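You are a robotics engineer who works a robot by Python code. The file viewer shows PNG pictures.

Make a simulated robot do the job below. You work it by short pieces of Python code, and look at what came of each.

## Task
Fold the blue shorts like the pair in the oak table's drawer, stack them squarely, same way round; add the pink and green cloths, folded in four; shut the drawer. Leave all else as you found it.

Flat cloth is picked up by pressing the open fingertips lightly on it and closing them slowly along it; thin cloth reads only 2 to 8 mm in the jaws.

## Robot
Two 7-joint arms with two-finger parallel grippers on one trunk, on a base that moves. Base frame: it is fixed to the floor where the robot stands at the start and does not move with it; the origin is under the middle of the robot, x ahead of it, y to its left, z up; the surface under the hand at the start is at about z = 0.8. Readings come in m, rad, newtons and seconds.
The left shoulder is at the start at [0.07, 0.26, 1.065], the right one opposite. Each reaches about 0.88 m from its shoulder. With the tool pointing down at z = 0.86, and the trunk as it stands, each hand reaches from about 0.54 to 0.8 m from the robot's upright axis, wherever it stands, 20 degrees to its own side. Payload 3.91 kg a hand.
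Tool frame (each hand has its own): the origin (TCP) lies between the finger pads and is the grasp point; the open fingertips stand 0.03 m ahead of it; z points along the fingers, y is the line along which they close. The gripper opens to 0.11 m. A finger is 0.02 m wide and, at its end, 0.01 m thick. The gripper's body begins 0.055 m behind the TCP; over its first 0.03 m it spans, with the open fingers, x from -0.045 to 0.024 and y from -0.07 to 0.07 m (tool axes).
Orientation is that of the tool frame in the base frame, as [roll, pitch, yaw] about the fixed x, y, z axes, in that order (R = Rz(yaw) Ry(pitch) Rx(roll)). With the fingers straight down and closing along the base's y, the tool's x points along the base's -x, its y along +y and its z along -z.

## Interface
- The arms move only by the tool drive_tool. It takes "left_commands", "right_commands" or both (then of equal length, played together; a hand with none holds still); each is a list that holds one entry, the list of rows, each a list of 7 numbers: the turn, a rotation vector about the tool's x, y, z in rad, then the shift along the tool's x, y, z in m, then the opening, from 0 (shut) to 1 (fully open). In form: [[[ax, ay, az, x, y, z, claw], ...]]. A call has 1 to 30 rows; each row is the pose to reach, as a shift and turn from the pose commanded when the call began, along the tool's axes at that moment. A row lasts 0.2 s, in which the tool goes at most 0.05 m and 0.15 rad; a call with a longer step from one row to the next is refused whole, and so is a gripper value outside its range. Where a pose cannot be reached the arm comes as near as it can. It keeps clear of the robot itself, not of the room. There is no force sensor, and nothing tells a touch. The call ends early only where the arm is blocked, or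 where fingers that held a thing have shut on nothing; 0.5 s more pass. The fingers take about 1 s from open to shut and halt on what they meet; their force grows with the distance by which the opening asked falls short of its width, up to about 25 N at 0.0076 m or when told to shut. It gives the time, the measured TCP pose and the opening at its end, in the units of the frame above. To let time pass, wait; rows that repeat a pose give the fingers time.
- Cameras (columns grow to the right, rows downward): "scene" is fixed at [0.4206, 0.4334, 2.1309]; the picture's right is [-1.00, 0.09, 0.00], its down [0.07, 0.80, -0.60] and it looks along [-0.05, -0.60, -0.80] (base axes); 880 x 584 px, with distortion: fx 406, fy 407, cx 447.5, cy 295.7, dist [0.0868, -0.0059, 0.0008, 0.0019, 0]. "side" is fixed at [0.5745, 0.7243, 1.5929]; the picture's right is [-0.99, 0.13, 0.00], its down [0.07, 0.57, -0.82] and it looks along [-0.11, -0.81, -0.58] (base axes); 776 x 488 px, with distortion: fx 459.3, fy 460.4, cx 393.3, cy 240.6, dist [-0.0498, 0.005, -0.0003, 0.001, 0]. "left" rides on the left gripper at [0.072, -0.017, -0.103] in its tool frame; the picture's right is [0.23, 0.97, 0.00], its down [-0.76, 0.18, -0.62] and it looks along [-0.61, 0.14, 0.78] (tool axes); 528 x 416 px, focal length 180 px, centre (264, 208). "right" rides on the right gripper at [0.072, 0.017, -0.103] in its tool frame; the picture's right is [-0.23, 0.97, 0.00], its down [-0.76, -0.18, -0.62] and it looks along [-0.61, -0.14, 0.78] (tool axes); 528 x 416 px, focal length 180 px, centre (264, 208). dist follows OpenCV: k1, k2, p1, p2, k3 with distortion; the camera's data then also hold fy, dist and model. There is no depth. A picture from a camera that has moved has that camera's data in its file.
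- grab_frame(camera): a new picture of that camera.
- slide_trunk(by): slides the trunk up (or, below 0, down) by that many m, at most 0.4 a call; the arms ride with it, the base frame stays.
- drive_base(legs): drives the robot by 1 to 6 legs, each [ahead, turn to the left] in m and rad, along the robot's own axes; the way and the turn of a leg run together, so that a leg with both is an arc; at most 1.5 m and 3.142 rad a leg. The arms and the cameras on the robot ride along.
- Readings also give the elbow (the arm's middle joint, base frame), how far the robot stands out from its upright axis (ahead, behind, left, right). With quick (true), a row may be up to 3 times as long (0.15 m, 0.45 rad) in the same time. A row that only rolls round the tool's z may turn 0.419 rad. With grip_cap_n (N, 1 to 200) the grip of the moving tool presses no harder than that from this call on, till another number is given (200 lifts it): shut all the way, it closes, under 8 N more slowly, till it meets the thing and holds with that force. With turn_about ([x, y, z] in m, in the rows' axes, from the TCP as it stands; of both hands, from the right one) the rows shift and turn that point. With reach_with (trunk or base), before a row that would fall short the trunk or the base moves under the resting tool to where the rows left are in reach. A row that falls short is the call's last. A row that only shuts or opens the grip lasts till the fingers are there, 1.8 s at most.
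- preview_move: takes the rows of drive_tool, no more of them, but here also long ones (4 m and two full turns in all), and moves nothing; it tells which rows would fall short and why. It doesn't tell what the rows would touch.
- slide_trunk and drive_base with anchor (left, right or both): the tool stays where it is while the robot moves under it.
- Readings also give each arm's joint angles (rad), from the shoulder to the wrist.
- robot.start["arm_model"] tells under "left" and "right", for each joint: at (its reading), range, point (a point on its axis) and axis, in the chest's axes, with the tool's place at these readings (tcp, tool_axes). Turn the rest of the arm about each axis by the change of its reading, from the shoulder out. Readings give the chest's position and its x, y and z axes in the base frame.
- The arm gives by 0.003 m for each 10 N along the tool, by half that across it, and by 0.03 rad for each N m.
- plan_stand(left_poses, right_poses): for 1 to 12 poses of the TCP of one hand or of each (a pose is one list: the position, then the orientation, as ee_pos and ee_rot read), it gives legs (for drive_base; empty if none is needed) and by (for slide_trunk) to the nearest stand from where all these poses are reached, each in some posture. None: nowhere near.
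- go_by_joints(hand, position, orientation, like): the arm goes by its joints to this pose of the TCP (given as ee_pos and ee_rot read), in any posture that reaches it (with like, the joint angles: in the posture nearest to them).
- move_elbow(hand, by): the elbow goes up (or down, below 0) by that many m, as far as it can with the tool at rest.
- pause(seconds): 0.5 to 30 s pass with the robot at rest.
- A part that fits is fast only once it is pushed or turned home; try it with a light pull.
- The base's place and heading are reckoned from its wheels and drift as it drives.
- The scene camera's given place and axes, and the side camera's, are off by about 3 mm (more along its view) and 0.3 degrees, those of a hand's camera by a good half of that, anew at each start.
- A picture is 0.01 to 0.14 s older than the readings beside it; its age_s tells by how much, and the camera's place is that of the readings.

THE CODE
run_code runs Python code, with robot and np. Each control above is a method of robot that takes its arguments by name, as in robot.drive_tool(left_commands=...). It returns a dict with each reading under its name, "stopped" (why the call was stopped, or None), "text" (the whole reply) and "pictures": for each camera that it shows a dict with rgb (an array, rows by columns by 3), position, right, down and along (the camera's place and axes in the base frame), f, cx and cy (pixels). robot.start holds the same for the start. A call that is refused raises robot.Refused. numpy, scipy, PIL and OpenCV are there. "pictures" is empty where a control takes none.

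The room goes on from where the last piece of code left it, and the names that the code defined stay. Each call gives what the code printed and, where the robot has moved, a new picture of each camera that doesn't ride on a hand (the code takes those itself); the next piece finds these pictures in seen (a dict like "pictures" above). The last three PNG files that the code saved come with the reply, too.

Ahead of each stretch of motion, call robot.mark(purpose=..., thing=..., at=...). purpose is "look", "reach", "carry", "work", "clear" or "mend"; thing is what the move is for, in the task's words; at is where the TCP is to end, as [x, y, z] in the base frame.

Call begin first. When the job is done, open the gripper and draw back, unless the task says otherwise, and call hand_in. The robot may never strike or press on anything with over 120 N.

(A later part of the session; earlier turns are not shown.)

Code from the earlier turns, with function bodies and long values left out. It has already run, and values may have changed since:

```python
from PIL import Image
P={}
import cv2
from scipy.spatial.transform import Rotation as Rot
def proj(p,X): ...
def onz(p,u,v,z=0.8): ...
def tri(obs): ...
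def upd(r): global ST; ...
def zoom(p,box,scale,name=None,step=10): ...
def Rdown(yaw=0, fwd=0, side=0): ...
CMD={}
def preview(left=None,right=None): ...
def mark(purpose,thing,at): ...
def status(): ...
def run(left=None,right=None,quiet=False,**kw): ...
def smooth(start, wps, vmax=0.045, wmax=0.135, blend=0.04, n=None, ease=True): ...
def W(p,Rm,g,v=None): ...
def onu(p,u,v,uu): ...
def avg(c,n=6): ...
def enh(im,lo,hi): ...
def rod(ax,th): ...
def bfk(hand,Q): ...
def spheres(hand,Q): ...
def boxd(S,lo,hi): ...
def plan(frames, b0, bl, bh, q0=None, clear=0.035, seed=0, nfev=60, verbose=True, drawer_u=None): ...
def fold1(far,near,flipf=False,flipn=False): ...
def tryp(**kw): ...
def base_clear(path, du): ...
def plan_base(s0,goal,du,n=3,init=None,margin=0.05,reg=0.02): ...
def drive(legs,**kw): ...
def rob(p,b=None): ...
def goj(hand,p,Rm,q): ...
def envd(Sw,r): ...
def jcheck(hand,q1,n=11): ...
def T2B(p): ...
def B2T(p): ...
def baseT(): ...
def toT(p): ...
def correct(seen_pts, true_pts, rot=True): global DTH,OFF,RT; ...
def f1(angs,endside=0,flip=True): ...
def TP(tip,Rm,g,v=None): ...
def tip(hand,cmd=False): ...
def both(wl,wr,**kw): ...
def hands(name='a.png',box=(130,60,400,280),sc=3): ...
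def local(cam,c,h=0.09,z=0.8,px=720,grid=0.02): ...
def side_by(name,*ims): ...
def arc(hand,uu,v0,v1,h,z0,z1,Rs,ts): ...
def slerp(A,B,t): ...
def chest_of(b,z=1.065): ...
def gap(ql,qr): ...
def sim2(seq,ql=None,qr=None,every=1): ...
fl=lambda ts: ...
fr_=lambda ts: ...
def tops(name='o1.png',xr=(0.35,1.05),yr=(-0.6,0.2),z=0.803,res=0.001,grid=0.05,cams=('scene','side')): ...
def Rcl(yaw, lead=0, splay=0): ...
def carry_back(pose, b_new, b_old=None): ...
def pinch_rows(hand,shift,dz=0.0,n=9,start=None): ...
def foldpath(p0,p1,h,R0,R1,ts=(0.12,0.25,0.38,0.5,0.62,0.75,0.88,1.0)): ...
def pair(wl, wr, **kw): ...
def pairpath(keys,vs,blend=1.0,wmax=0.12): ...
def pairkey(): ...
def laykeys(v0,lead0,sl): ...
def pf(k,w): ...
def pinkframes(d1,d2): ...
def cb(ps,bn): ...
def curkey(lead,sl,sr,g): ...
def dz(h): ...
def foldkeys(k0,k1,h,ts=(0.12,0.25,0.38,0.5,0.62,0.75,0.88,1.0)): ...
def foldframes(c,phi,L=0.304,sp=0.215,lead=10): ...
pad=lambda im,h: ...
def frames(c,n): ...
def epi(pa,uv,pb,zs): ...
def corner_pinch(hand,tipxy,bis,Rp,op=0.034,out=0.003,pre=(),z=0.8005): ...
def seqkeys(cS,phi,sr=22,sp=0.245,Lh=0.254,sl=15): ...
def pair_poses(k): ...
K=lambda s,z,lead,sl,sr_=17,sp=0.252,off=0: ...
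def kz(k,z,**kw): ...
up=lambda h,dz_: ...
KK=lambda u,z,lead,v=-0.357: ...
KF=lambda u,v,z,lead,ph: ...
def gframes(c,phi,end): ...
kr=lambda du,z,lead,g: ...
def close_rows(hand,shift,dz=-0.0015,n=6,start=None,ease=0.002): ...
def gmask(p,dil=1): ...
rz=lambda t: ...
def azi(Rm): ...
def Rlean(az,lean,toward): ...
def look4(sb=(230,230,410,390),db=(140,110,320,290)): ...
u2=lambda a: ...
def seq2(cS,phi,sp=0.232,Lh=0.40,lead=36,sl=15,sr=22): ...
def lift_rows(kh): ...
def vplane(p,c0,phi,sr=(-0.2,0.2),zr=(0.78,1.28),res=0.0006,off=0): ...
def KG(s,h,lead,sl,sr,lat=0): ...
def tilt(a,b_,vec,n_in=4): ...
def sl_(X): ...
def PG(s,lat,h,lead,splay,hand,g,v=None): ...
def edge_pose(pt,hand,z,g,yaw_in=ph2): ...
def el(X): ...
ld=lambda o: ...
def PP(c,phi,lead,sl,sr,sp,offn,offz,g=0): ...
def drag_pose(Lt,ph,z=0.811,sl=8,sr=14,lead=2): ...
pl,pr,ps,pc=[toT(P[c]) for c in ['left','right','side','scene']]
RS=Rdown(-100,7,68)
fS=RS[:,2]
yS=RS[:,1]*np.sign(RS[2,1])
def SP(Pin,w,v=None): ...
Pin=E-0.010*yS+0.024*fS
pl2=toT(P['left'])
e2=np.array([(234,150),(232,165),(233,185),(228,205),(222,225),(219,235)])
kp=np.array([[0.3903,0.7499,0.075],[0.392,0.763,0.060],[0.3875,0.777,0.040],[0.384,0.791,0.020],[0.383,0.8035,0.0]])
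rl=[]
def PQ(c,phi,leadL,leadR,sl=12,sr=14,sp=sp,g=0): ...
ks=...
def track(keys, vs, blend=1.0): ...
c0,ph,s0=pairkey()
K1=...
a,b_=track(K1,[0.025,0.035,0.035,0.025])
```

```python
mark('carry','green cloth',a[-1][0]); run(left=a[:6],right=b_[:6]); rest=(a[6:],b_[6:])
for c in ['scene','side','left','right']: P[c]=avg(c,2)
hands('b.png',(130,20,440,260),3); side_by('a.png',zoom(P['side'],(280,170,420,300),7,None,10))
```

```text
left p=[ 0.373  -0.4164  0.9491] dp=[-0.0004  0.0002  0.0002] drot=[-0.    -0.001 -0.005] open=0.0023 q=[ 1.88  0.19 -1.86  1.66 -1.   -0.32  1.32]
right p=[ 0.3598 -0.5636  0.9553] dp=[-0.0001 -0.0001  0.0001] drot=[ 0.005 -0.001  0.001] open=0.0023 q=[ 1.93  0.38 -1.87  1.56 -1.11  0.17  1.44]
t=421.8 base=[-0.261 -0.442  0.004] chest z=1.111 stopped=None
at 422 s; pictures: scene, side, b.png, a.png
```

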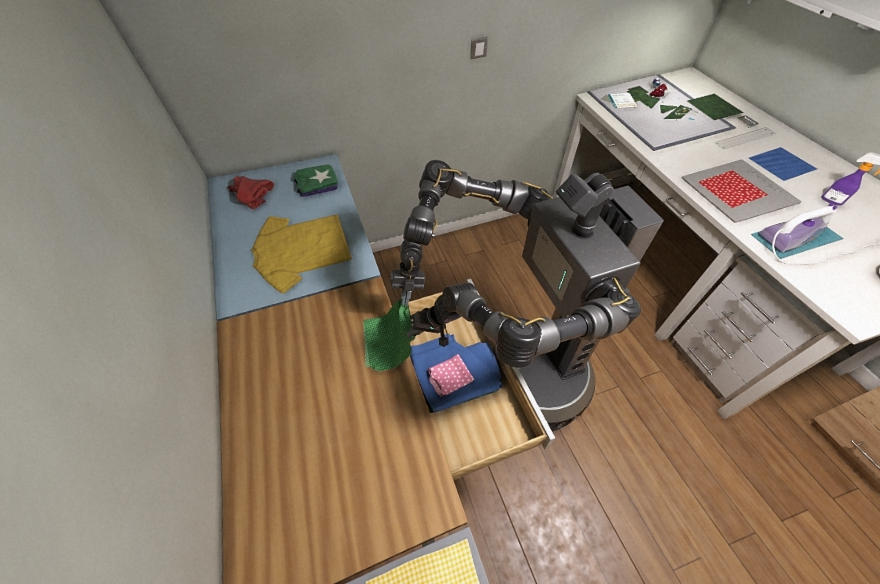

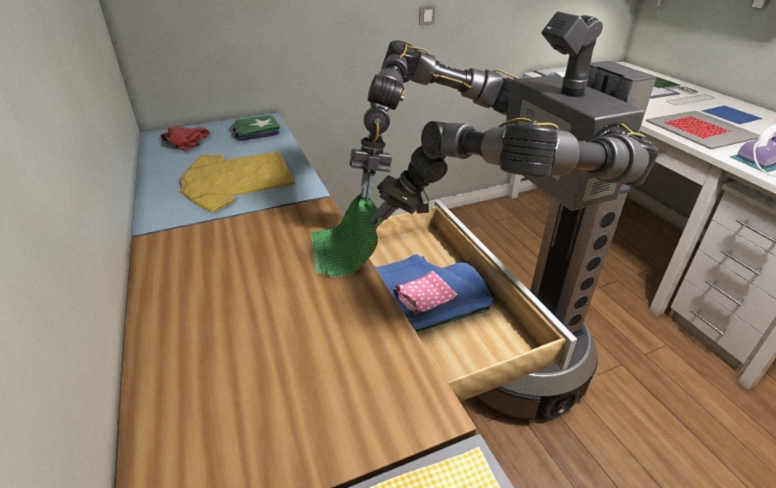

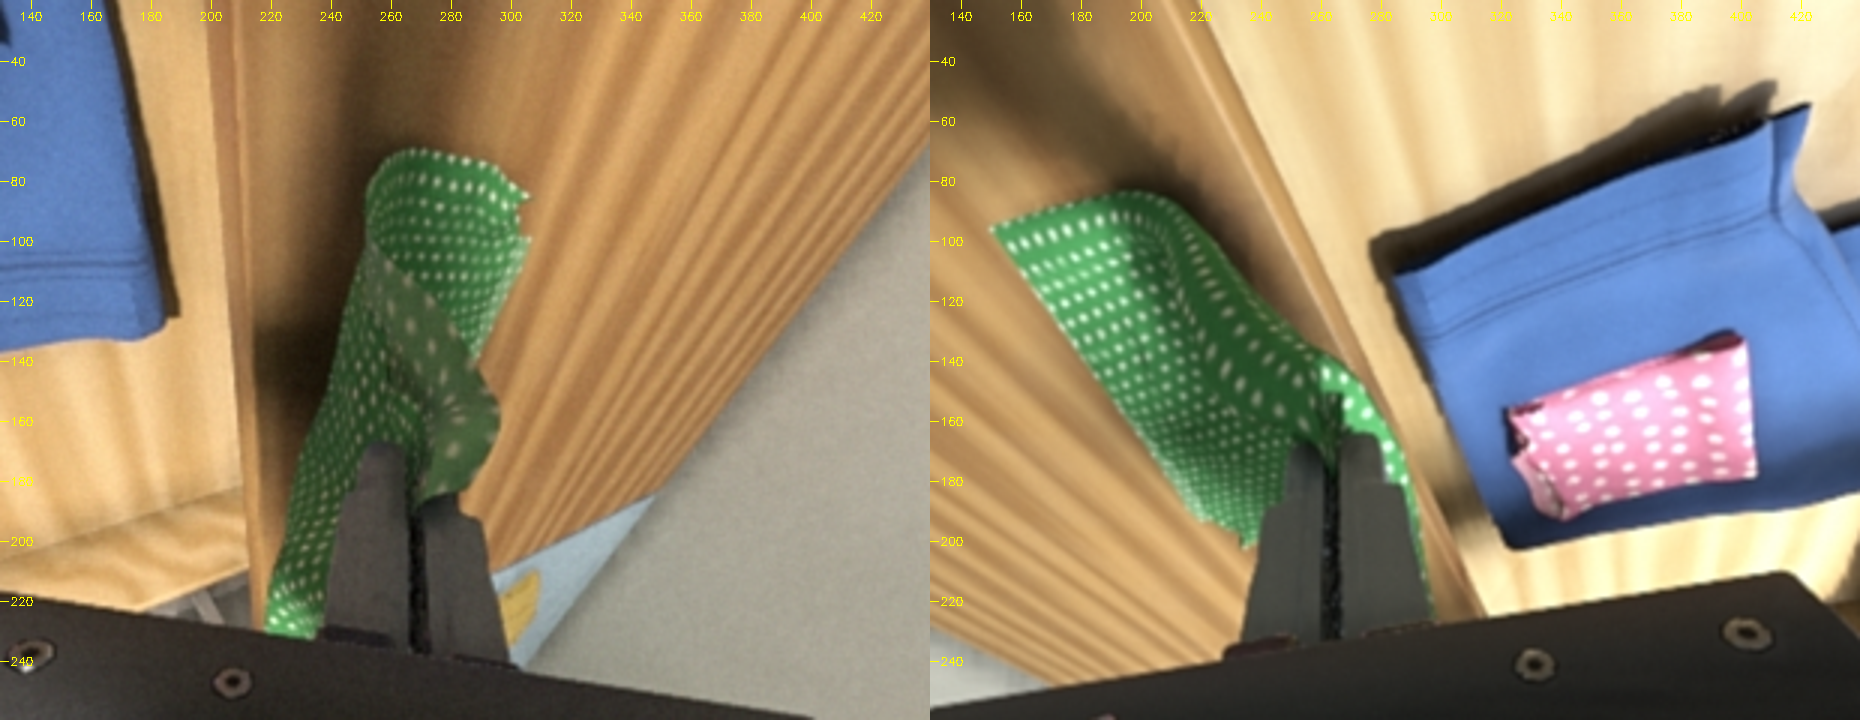

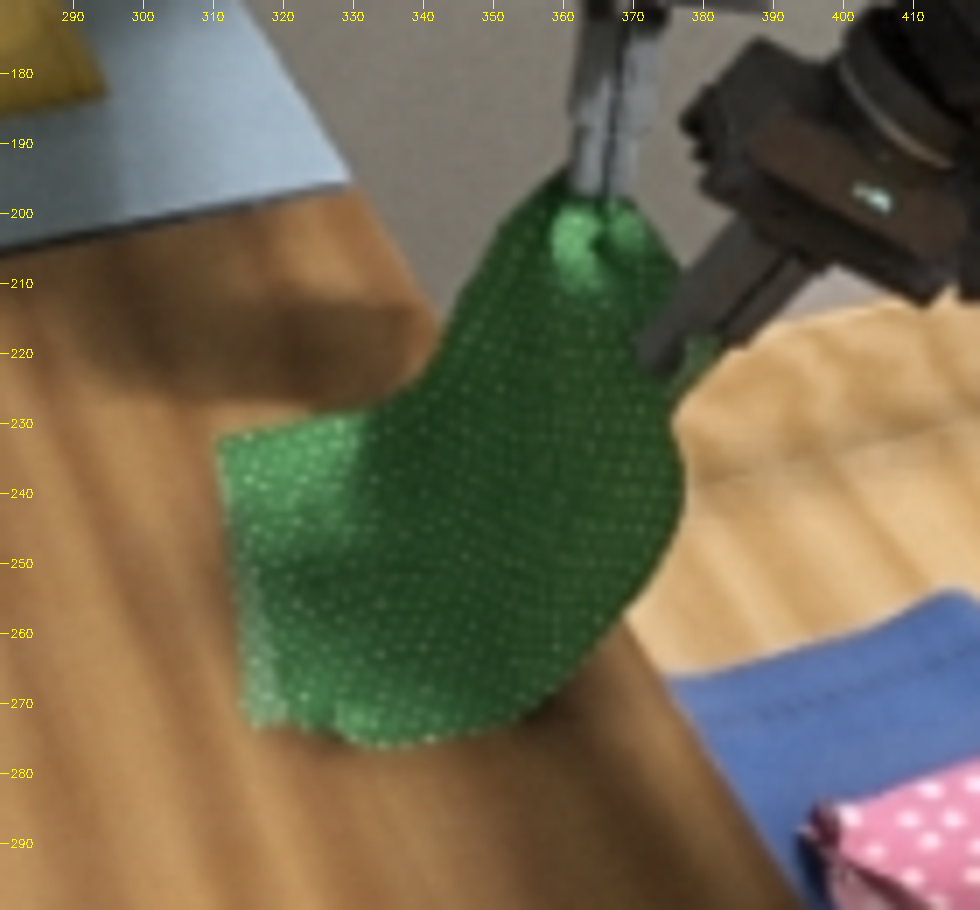

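```python
c0,ph,s0=pairkey()
run(left=rest[0],right=rest[1])
upd(robot.pause(seconds=0.6))
for c in ['scene','side','left','right']: P[c]=avg(c,2)
Image.fromarray(np.hstack([np.array(Image.fromarray(P[h]['rgb'][:300]).resize((950,540),Image.BICUBIC)) for h in ['left','right']])).save('b.png')
side_by('a.png',zoom(P['side'],(330,140,480,330),5,None,10),pad(zoom(P['scene'],(370,270,500,420),6,None,10),950))
```

```text
left p=[ 0.3362 -0.2714  1.094 ] dp=[-0.0002 -0.0003 -0.0005] drot=[-0.004 -0.    -0.001] open=0.0023 q=[ 2.22  0.42 -1.9   1.53 -1.22  0.45  1.23]
right p=[ 0.3384 -0.4204  1.0942] dp=[-0.0006 -0.0003 -0.    ] drot=[ 0.002 -0.005  0.002] open=0.0023 q=[ 2.15  0.03 -1.79  1.26 -1.22  0.45  1.36]
t=424.6 base=[-0.261 -0.442  0.004] chest z=1.111 stopped=None
at 426 s; pictures: scene, side, b.png, a.png
```

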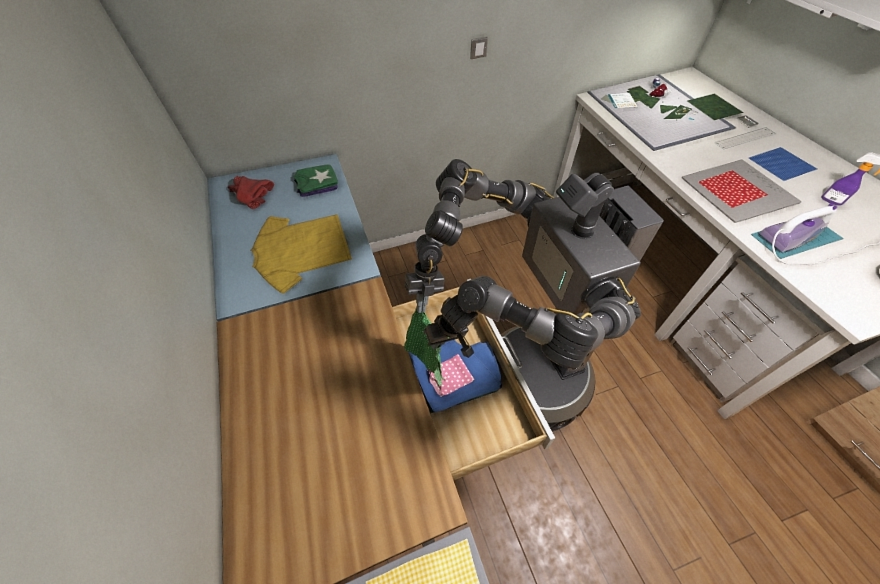

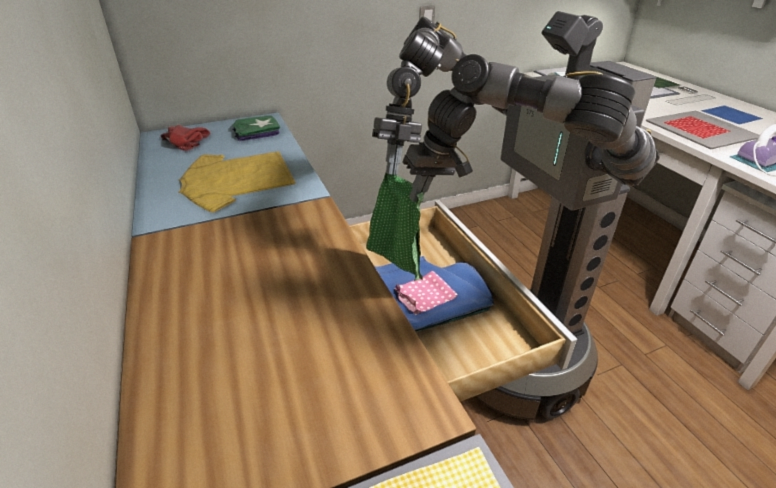

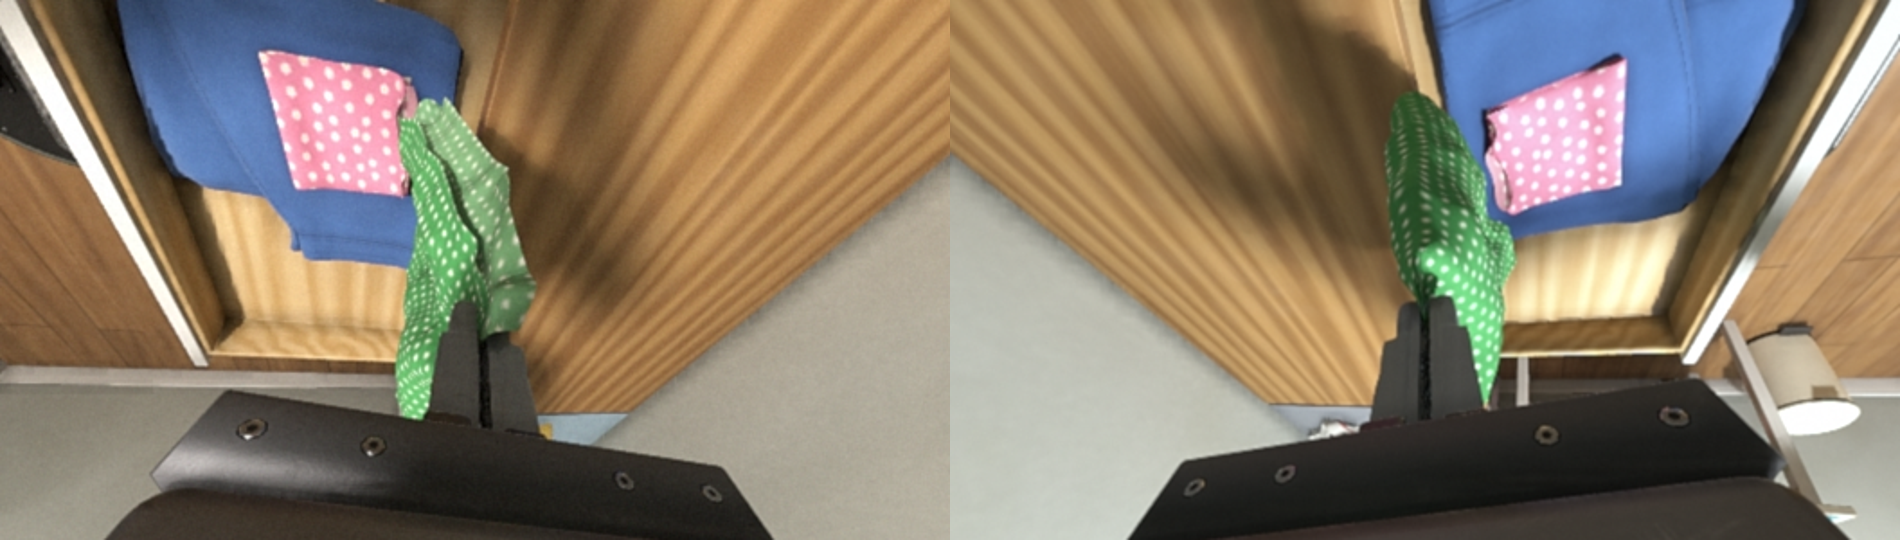

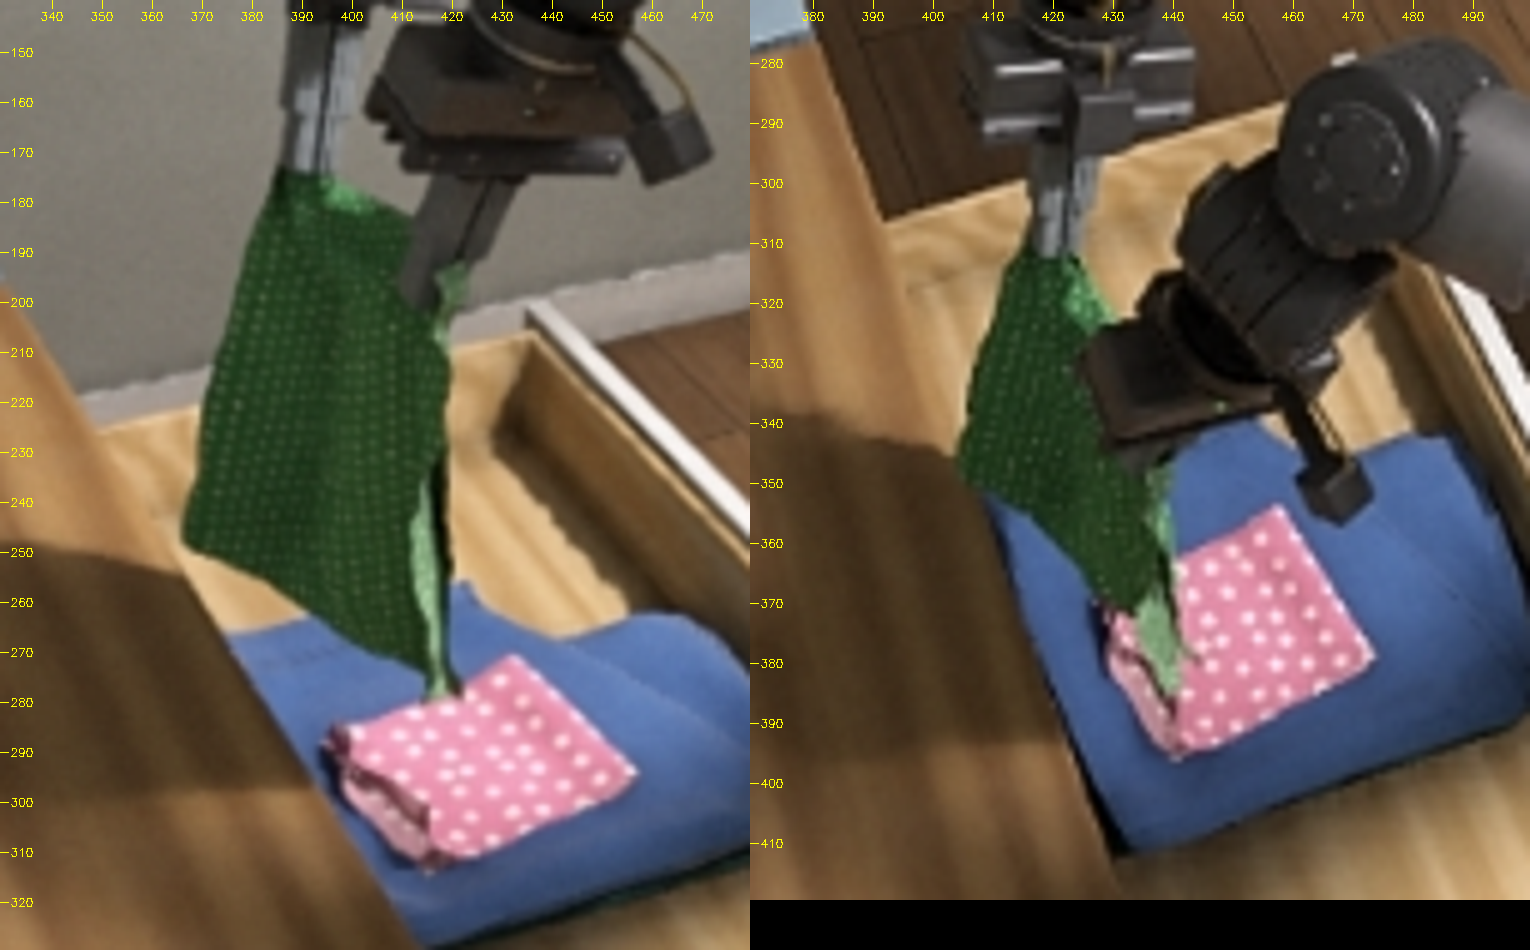

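```python
pl,pr,ps,pc=[toT(P[c]) for c in ['left','right','side','scene']]
print('Fbot',tri([(ps,366,248),(pc,404,350),(pr,256,51)]))
print('lower',tri([(ps,422,278),(pc,444,380.5),(pl,223,65)]))
print('upper',tri([(ps,416,280),(pc,439,386),(pl,243,55)]))
print('pink near left',tri([(ps,457,294),(pc,474,379),(pl,144,28),(pr,372.5,103)]))
print('pink near right',tri([(ps,432,270.5),(pc,457.5,354),(pl,163,104),(pr,376,31)]))
print('pink far left',tri([(ps,415.5,313.5),(pc,441,396),(pl,227,43),(pr,312,118)]))
print('pink far right',tri([(ps,397,284.5),(pc,428,368),(pr,297,60)]))
print(tip('left'),tip('right'))
side_by('a.png',zoom(P['left'],(190,20,330,200),6,None,10),zoom(P['right'],(220,20,360,200),6,None,10))
```

```text
Fbot (array([ 0.4066, -0.4437,  0.8198]), [array([1.8, 2.7]), array([ 0.8, -2.4]), array([-5.3,  2.2])])
lower (array([ 0.3207, -0.2693,  0.8268]), [array([ 0.3, -0.2]), array([-0.8,  0. ]), array([-1.1, -0.9])])
upper (array([ 0.3465, -0.2478,  0.8449]), [array([ 1.1, -0.1]), array([-0.8,  0.3]), array([-0.3,  0.8])])
pink near left (array([ 0.1972, -0.2815,  0.718 ]), [array([ 1.2, -0.2]), array([-0.8,  0.5]), array([-0.3,  1.4]), array([-0.2, -0.1])])
pink near right (array([ 0.2139, -0.4033,  0.7164]), [array([1.4, 0.3]), array([-0.3, -0. ]), array([0.9, 1.1]), array([-0.5,  0. ])])
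pink far left (array([ 0.3328, -0.2657,  0.7088]), [array([ 1.8, -0.5]), array([-0.2,  0.5]), array([-1.4,  0.3]), array([-2.4, -0.2])])
pink far right (array([ 0.3431, -0.3892,  0.7156]), [array([-1. ,  0.3]), array([-0.9, -0.2]), array([3.1, 0.8])])
[ 0.344  -0.277   1.0654] [ 0.3459 -0.4128  1.0658]
at 426 s; pictures: a.png
```

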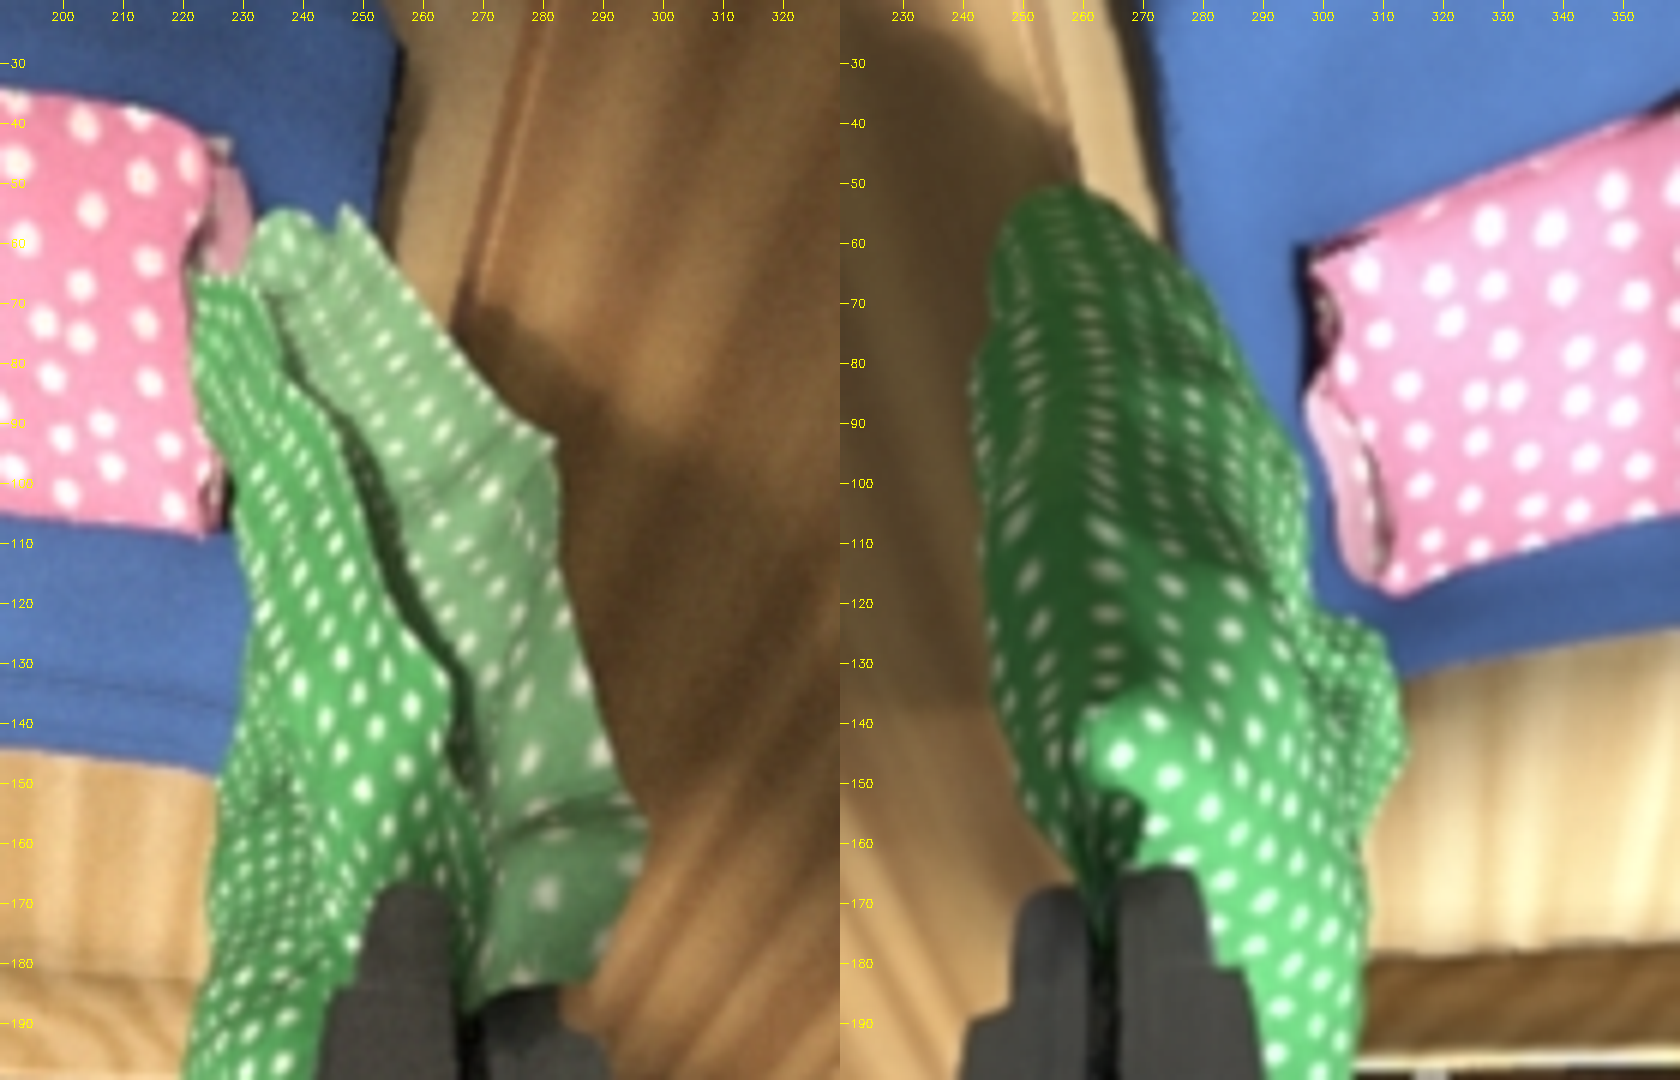

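```python
print(tri([(ps,366,248),(pc,404,350)]))
K2=[K1[-1],[0.345,-0.340,1.01,-88,17,4,12,14,0.136,0,0],[0.338,-0.340,0.962,-87,19,4,12,14,0.136,0,0],[0.298,-0.342,0.925,-87,18,7,12,14,0.136,0,0],[0.24,-0.345,0.872,-87,10,5,12,14,0.136,0,0],[0.172,-0.349,0.808,-87,-2,-3,12,14,0.136,0,0]]
a,b_=track(K2,[0.02,0.02,0.025,0.028,0.028])
if tryp(left=a,right=b_):
    mark('carry','green cloth',a[-1][0]); run(left=a,right=b_)
for c in ['scene','side','left','right']: P[c]=avg(c,2)
Image.fromarray(np.hstack([np.array(Image.fromarray(P[h]['rgb'][:300]).resize((950,540),Image.BICUBIC)) for h in ['left','right']])).save('b.png')
side_by('a.png',zoom(P['side'],(370,220,490,330),8,None,10),zoom(P['scene'],(400,310,510,420),8,None,10))
```

```text
(array([ 0.4167, -0.4215,  0.8467]), [array([0.9, 0.2]), array([-0.7, -0.1])])
16 every row is in reach
left p=[ 0.1692 -0.275   0.8365] dp=[ 0.     -0.0002 -0.0008] drot=[-0.002 -0.     0.002] open=0.0023 q=[ 1.79  0.56 -1.96  2.14 -1.03  0.04  1.6 ]
right p=[ 0.1781 -0.4234  0.8365] dp=[ 0.0006  0.0006 -0.0006] drot=[-0.     0.002  0.001] open=0.0023 q=[ 1.7   0.13 -1.82  1.84 -1.07  0.09  1.67]
t=429.1 base=[-0.261 -0.442  0.004] chest z=1.111 stopped=None
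at 429 s; pictures: scene, side, b.png, a.png
```

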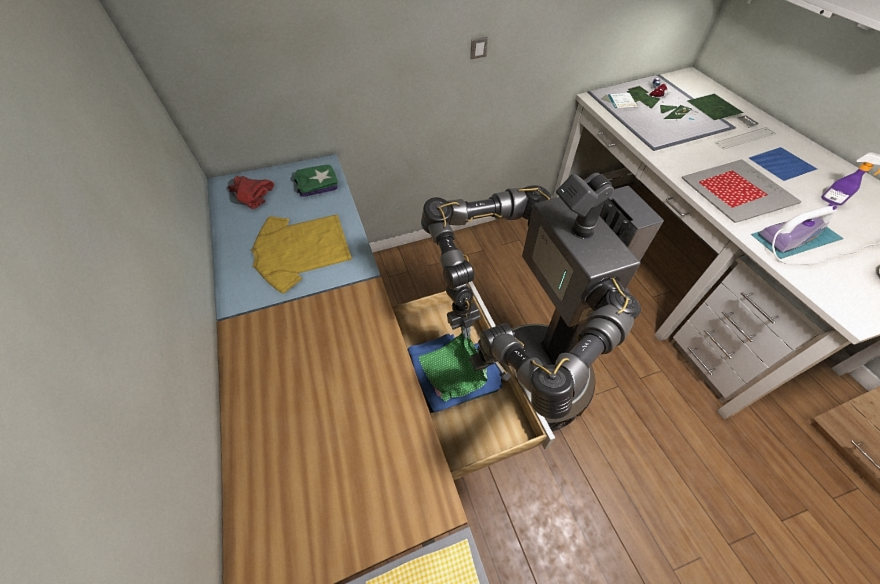

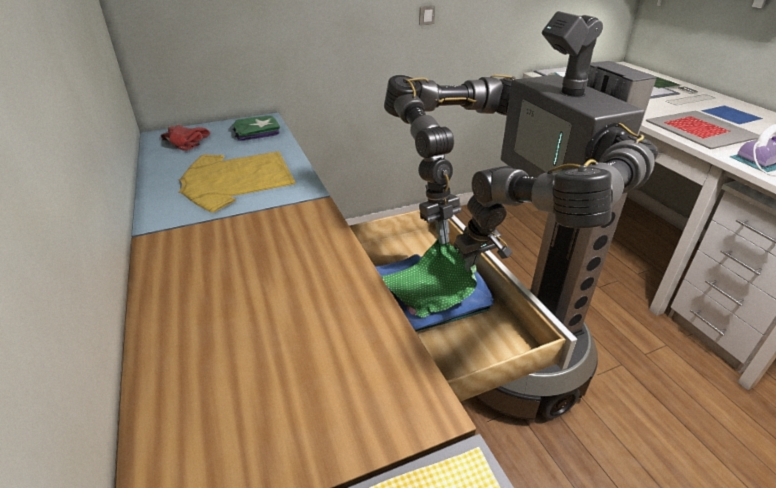

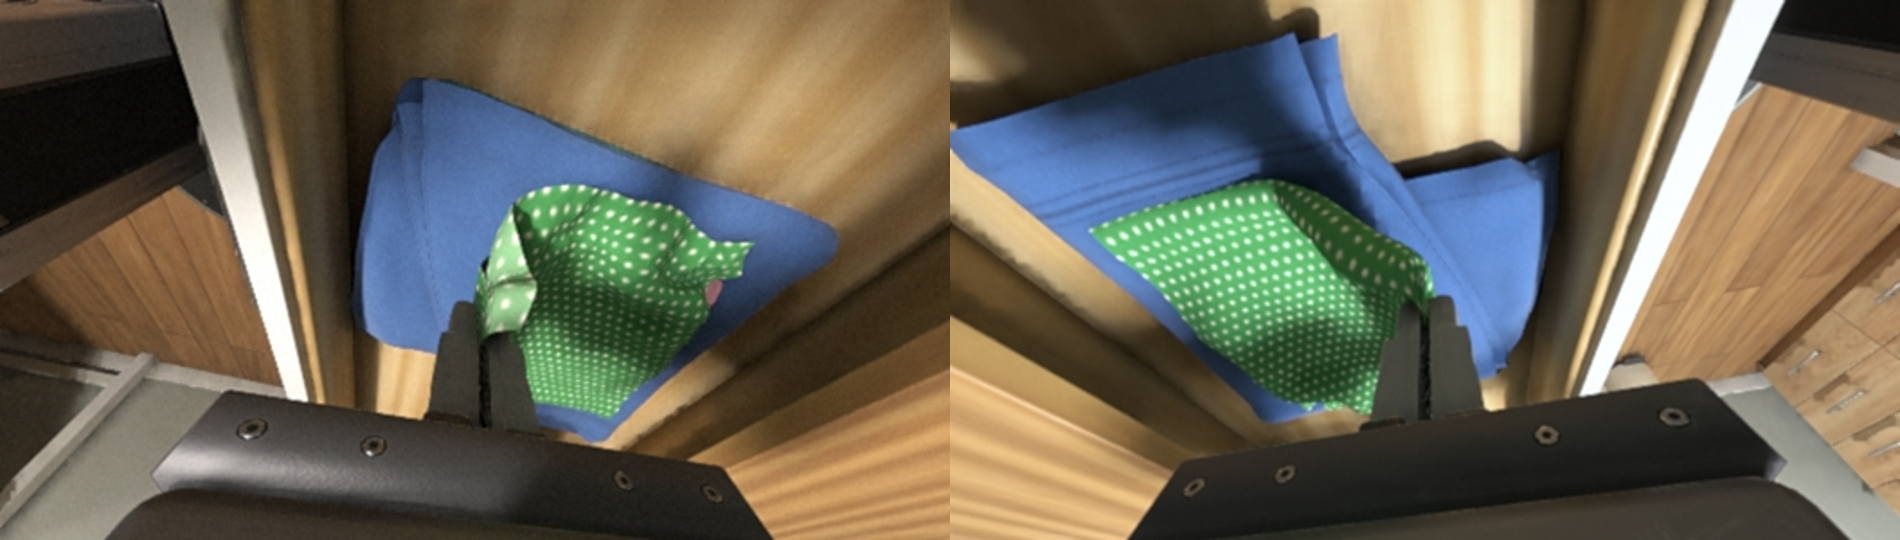

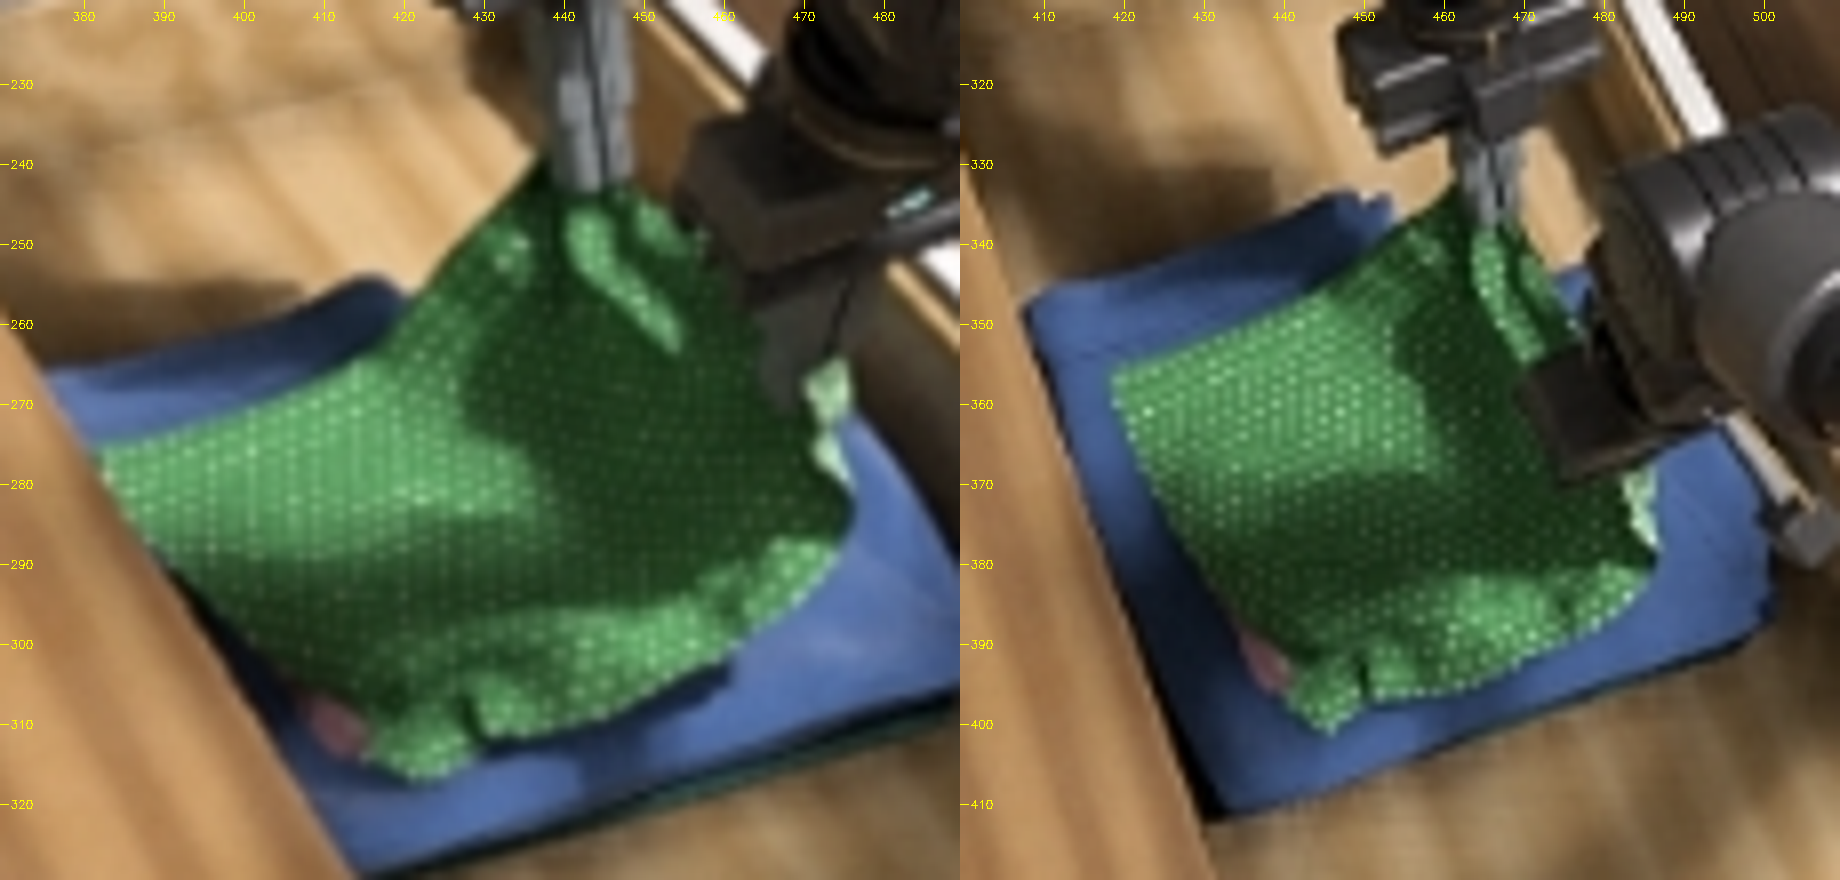

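```python
for c in ['scene','side','left','right']: P[c]=avg(c,8)
side_by('a.png',enh(zoom(P['left'],(260,80,440,250),6,None,10),0,220))
side_by('b.png',local('left',(0.26,-0.345),0.15,0.72,900,0.02),local('right',(0.26,-0.345),0.15,0.72,900,0.02))
side_by('c.png',enh(zoom(P['side'],(395,285,475,325),12,None,10),0,200),enh(zoom(P['scene'],(420,372,490,412),12,None,10),0,200))
```

```text
at 429 s; pictures: a.png, b.png, c.png
```

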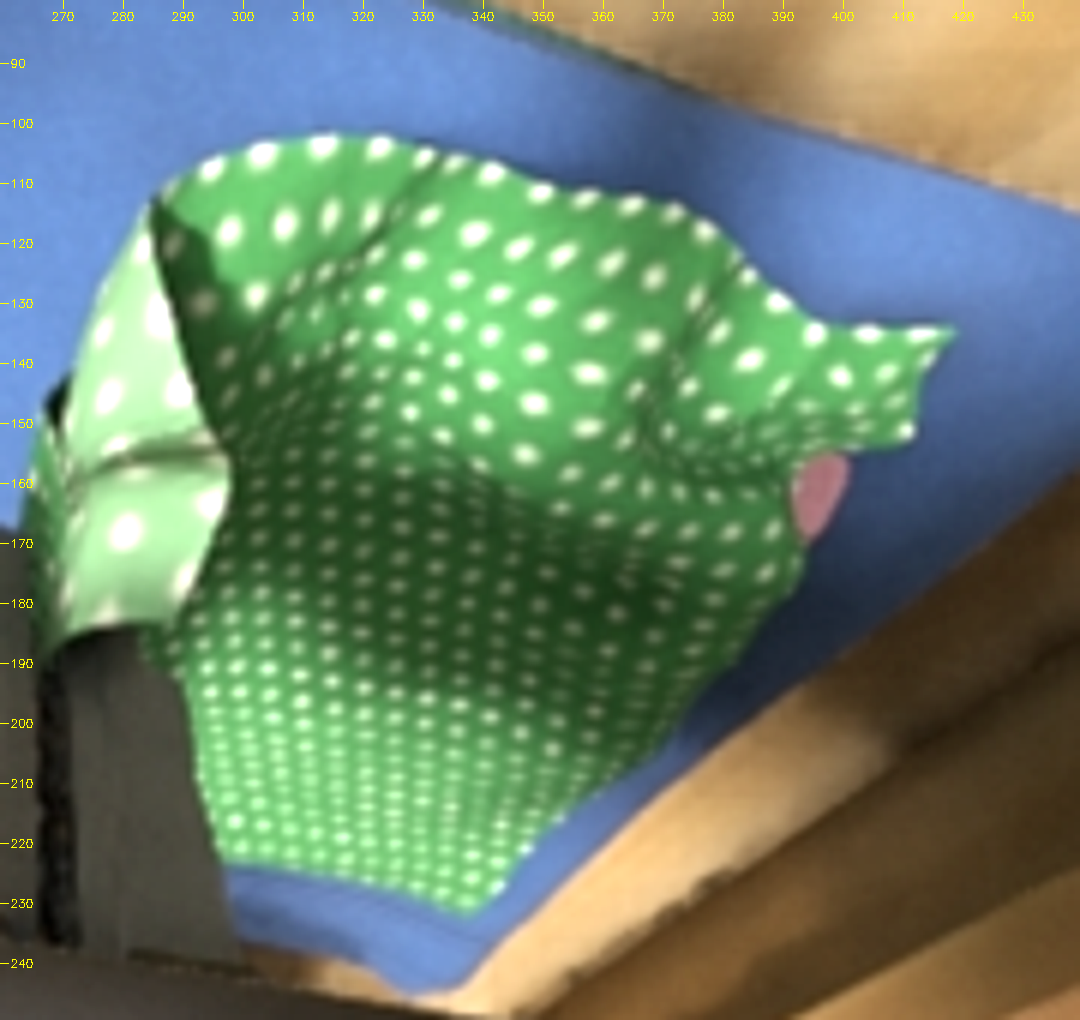

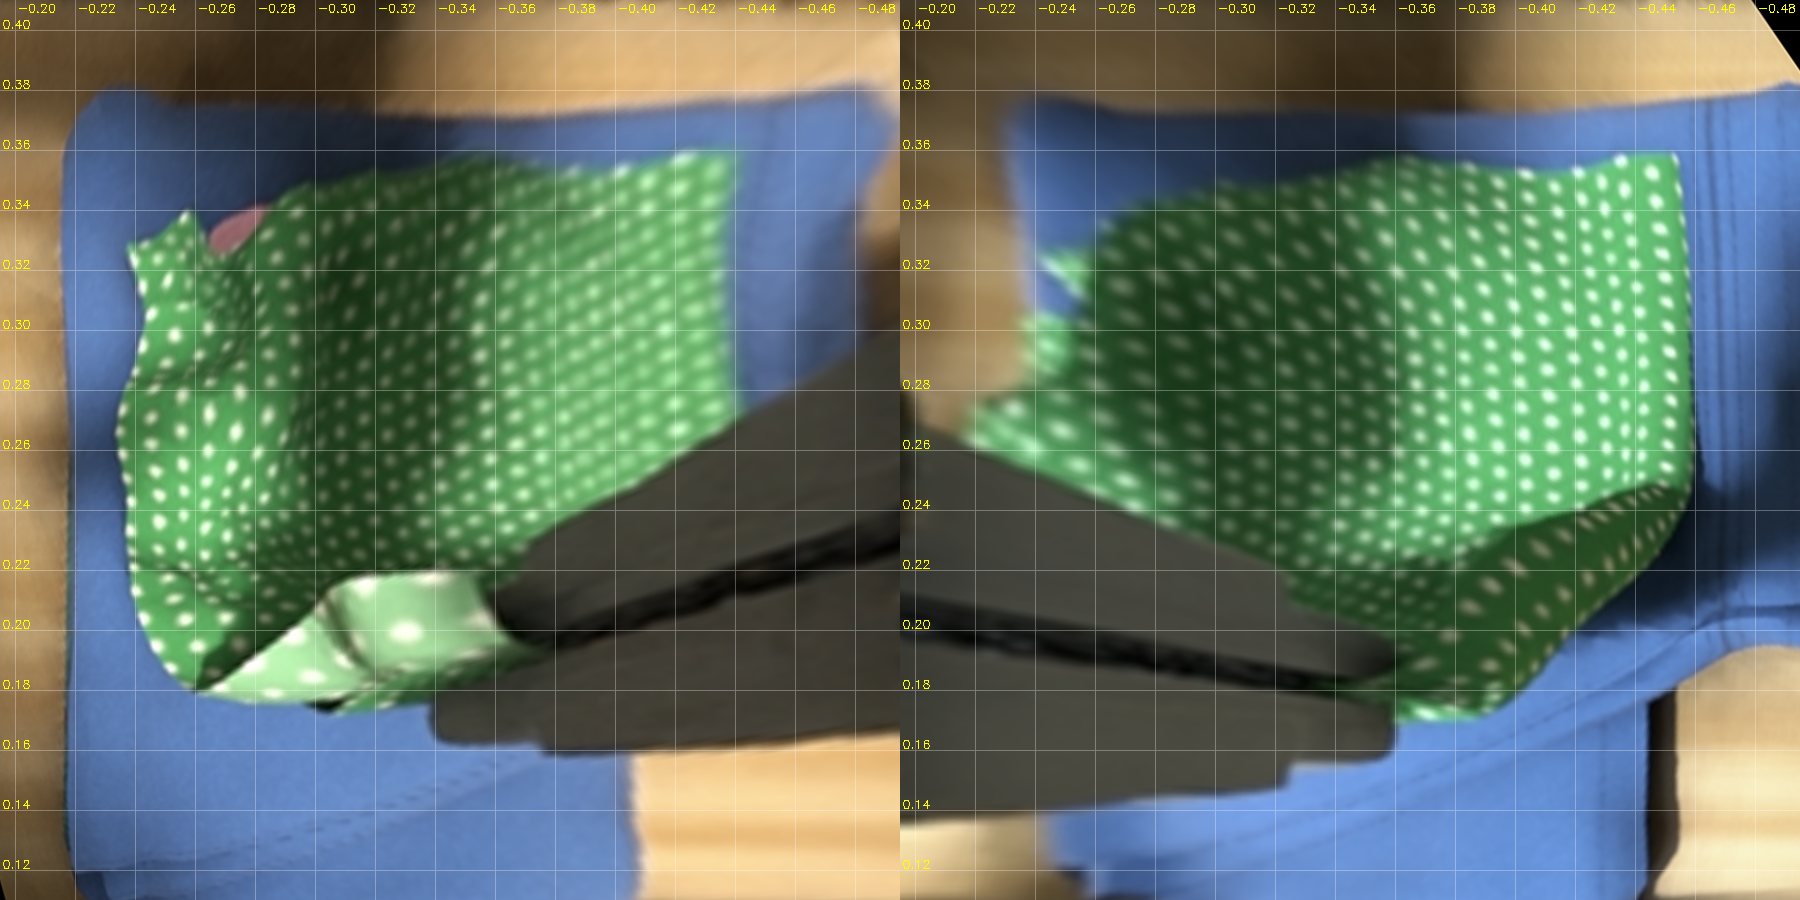

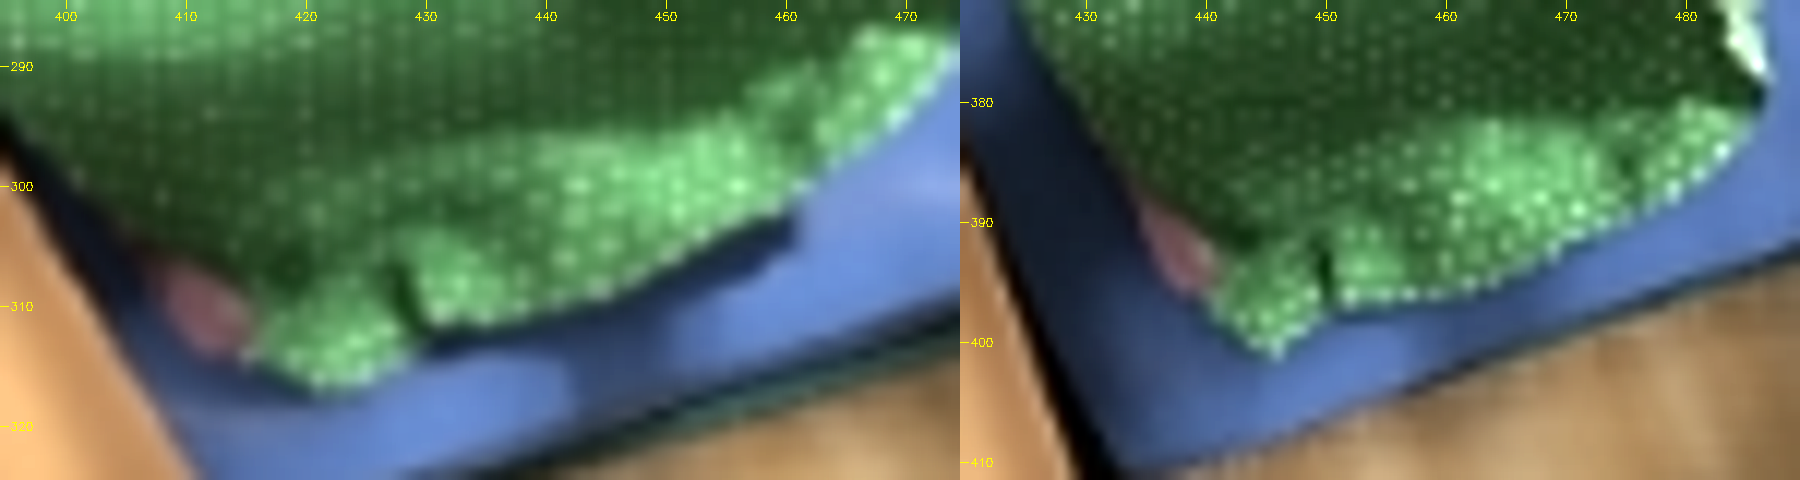

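```python
def avgf(c,n=24): return np.mean([robot.grab_frame(camera=c)['pictures'][c]['rgb'].astype(float) for i in range(n)],0)
def big(im,box,sc,gam=0.45,hi=160):
    x=im[box[1]:box[3],box[0]:box[2]]; x=cv2.resize(x,None,fx=sc,fy=sc,interpolation=cv2.INTER_LANCZOS4); return (255*np.clip(x/hi,0,1)**gam).astype(np.uint8)
S_=avgf('side'); L__=avgf('left',10)
Image.fromarray(big(S_,(398,280,482,324),20,0.6,150)).save('a.png')
Image.fromarray(big(L__,(250,90,430,200),10,0.7,230)).save('b.png')
pl,pr,ps,pc=[toT(P[c]) for c in ['left','right','side','scene']]
for nm,o in [('corner',[(pl,418,135),(ps,423,316.5),(pc,445.5,401.5)]),('crease',[(pl,383,122),(ps,430,311.5),(pc,450.5,397)]),('crease2',[(pl,332,105),(ps,461.5,300),(pc,475.5,389.5)]),('F',[(pl,339,231),(pr,78,128),(pc,418.5,356)])]: print(nm,tri(o))
```

```text
corner (array([ 0.3272, -0.2378,  0.72  ]), [array([-0.6, -0.2]), array([ 0.8, -0.3]), array([-0.7,  0.2])])
crease (array([ 0.2976, -0.2498,  0.707 ]), [array([-0.8,  9.1]), array([1.4, 2.2]), array([0.8, 0.4])])
crease2 (array([ 0.2137, -0.2328,  0.7425]), [array([-1.2,  0.5]), array([ 1. , -0.2]), array([-0.9,  0.3])])
F (array([ 0.3625, -0.4483,  0.7137]), [array([-2.4,  0.9]), array([3. , 2.1]), array([-0.9,  0.7])])
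at 429 s; pictures: a.png, b.png
```

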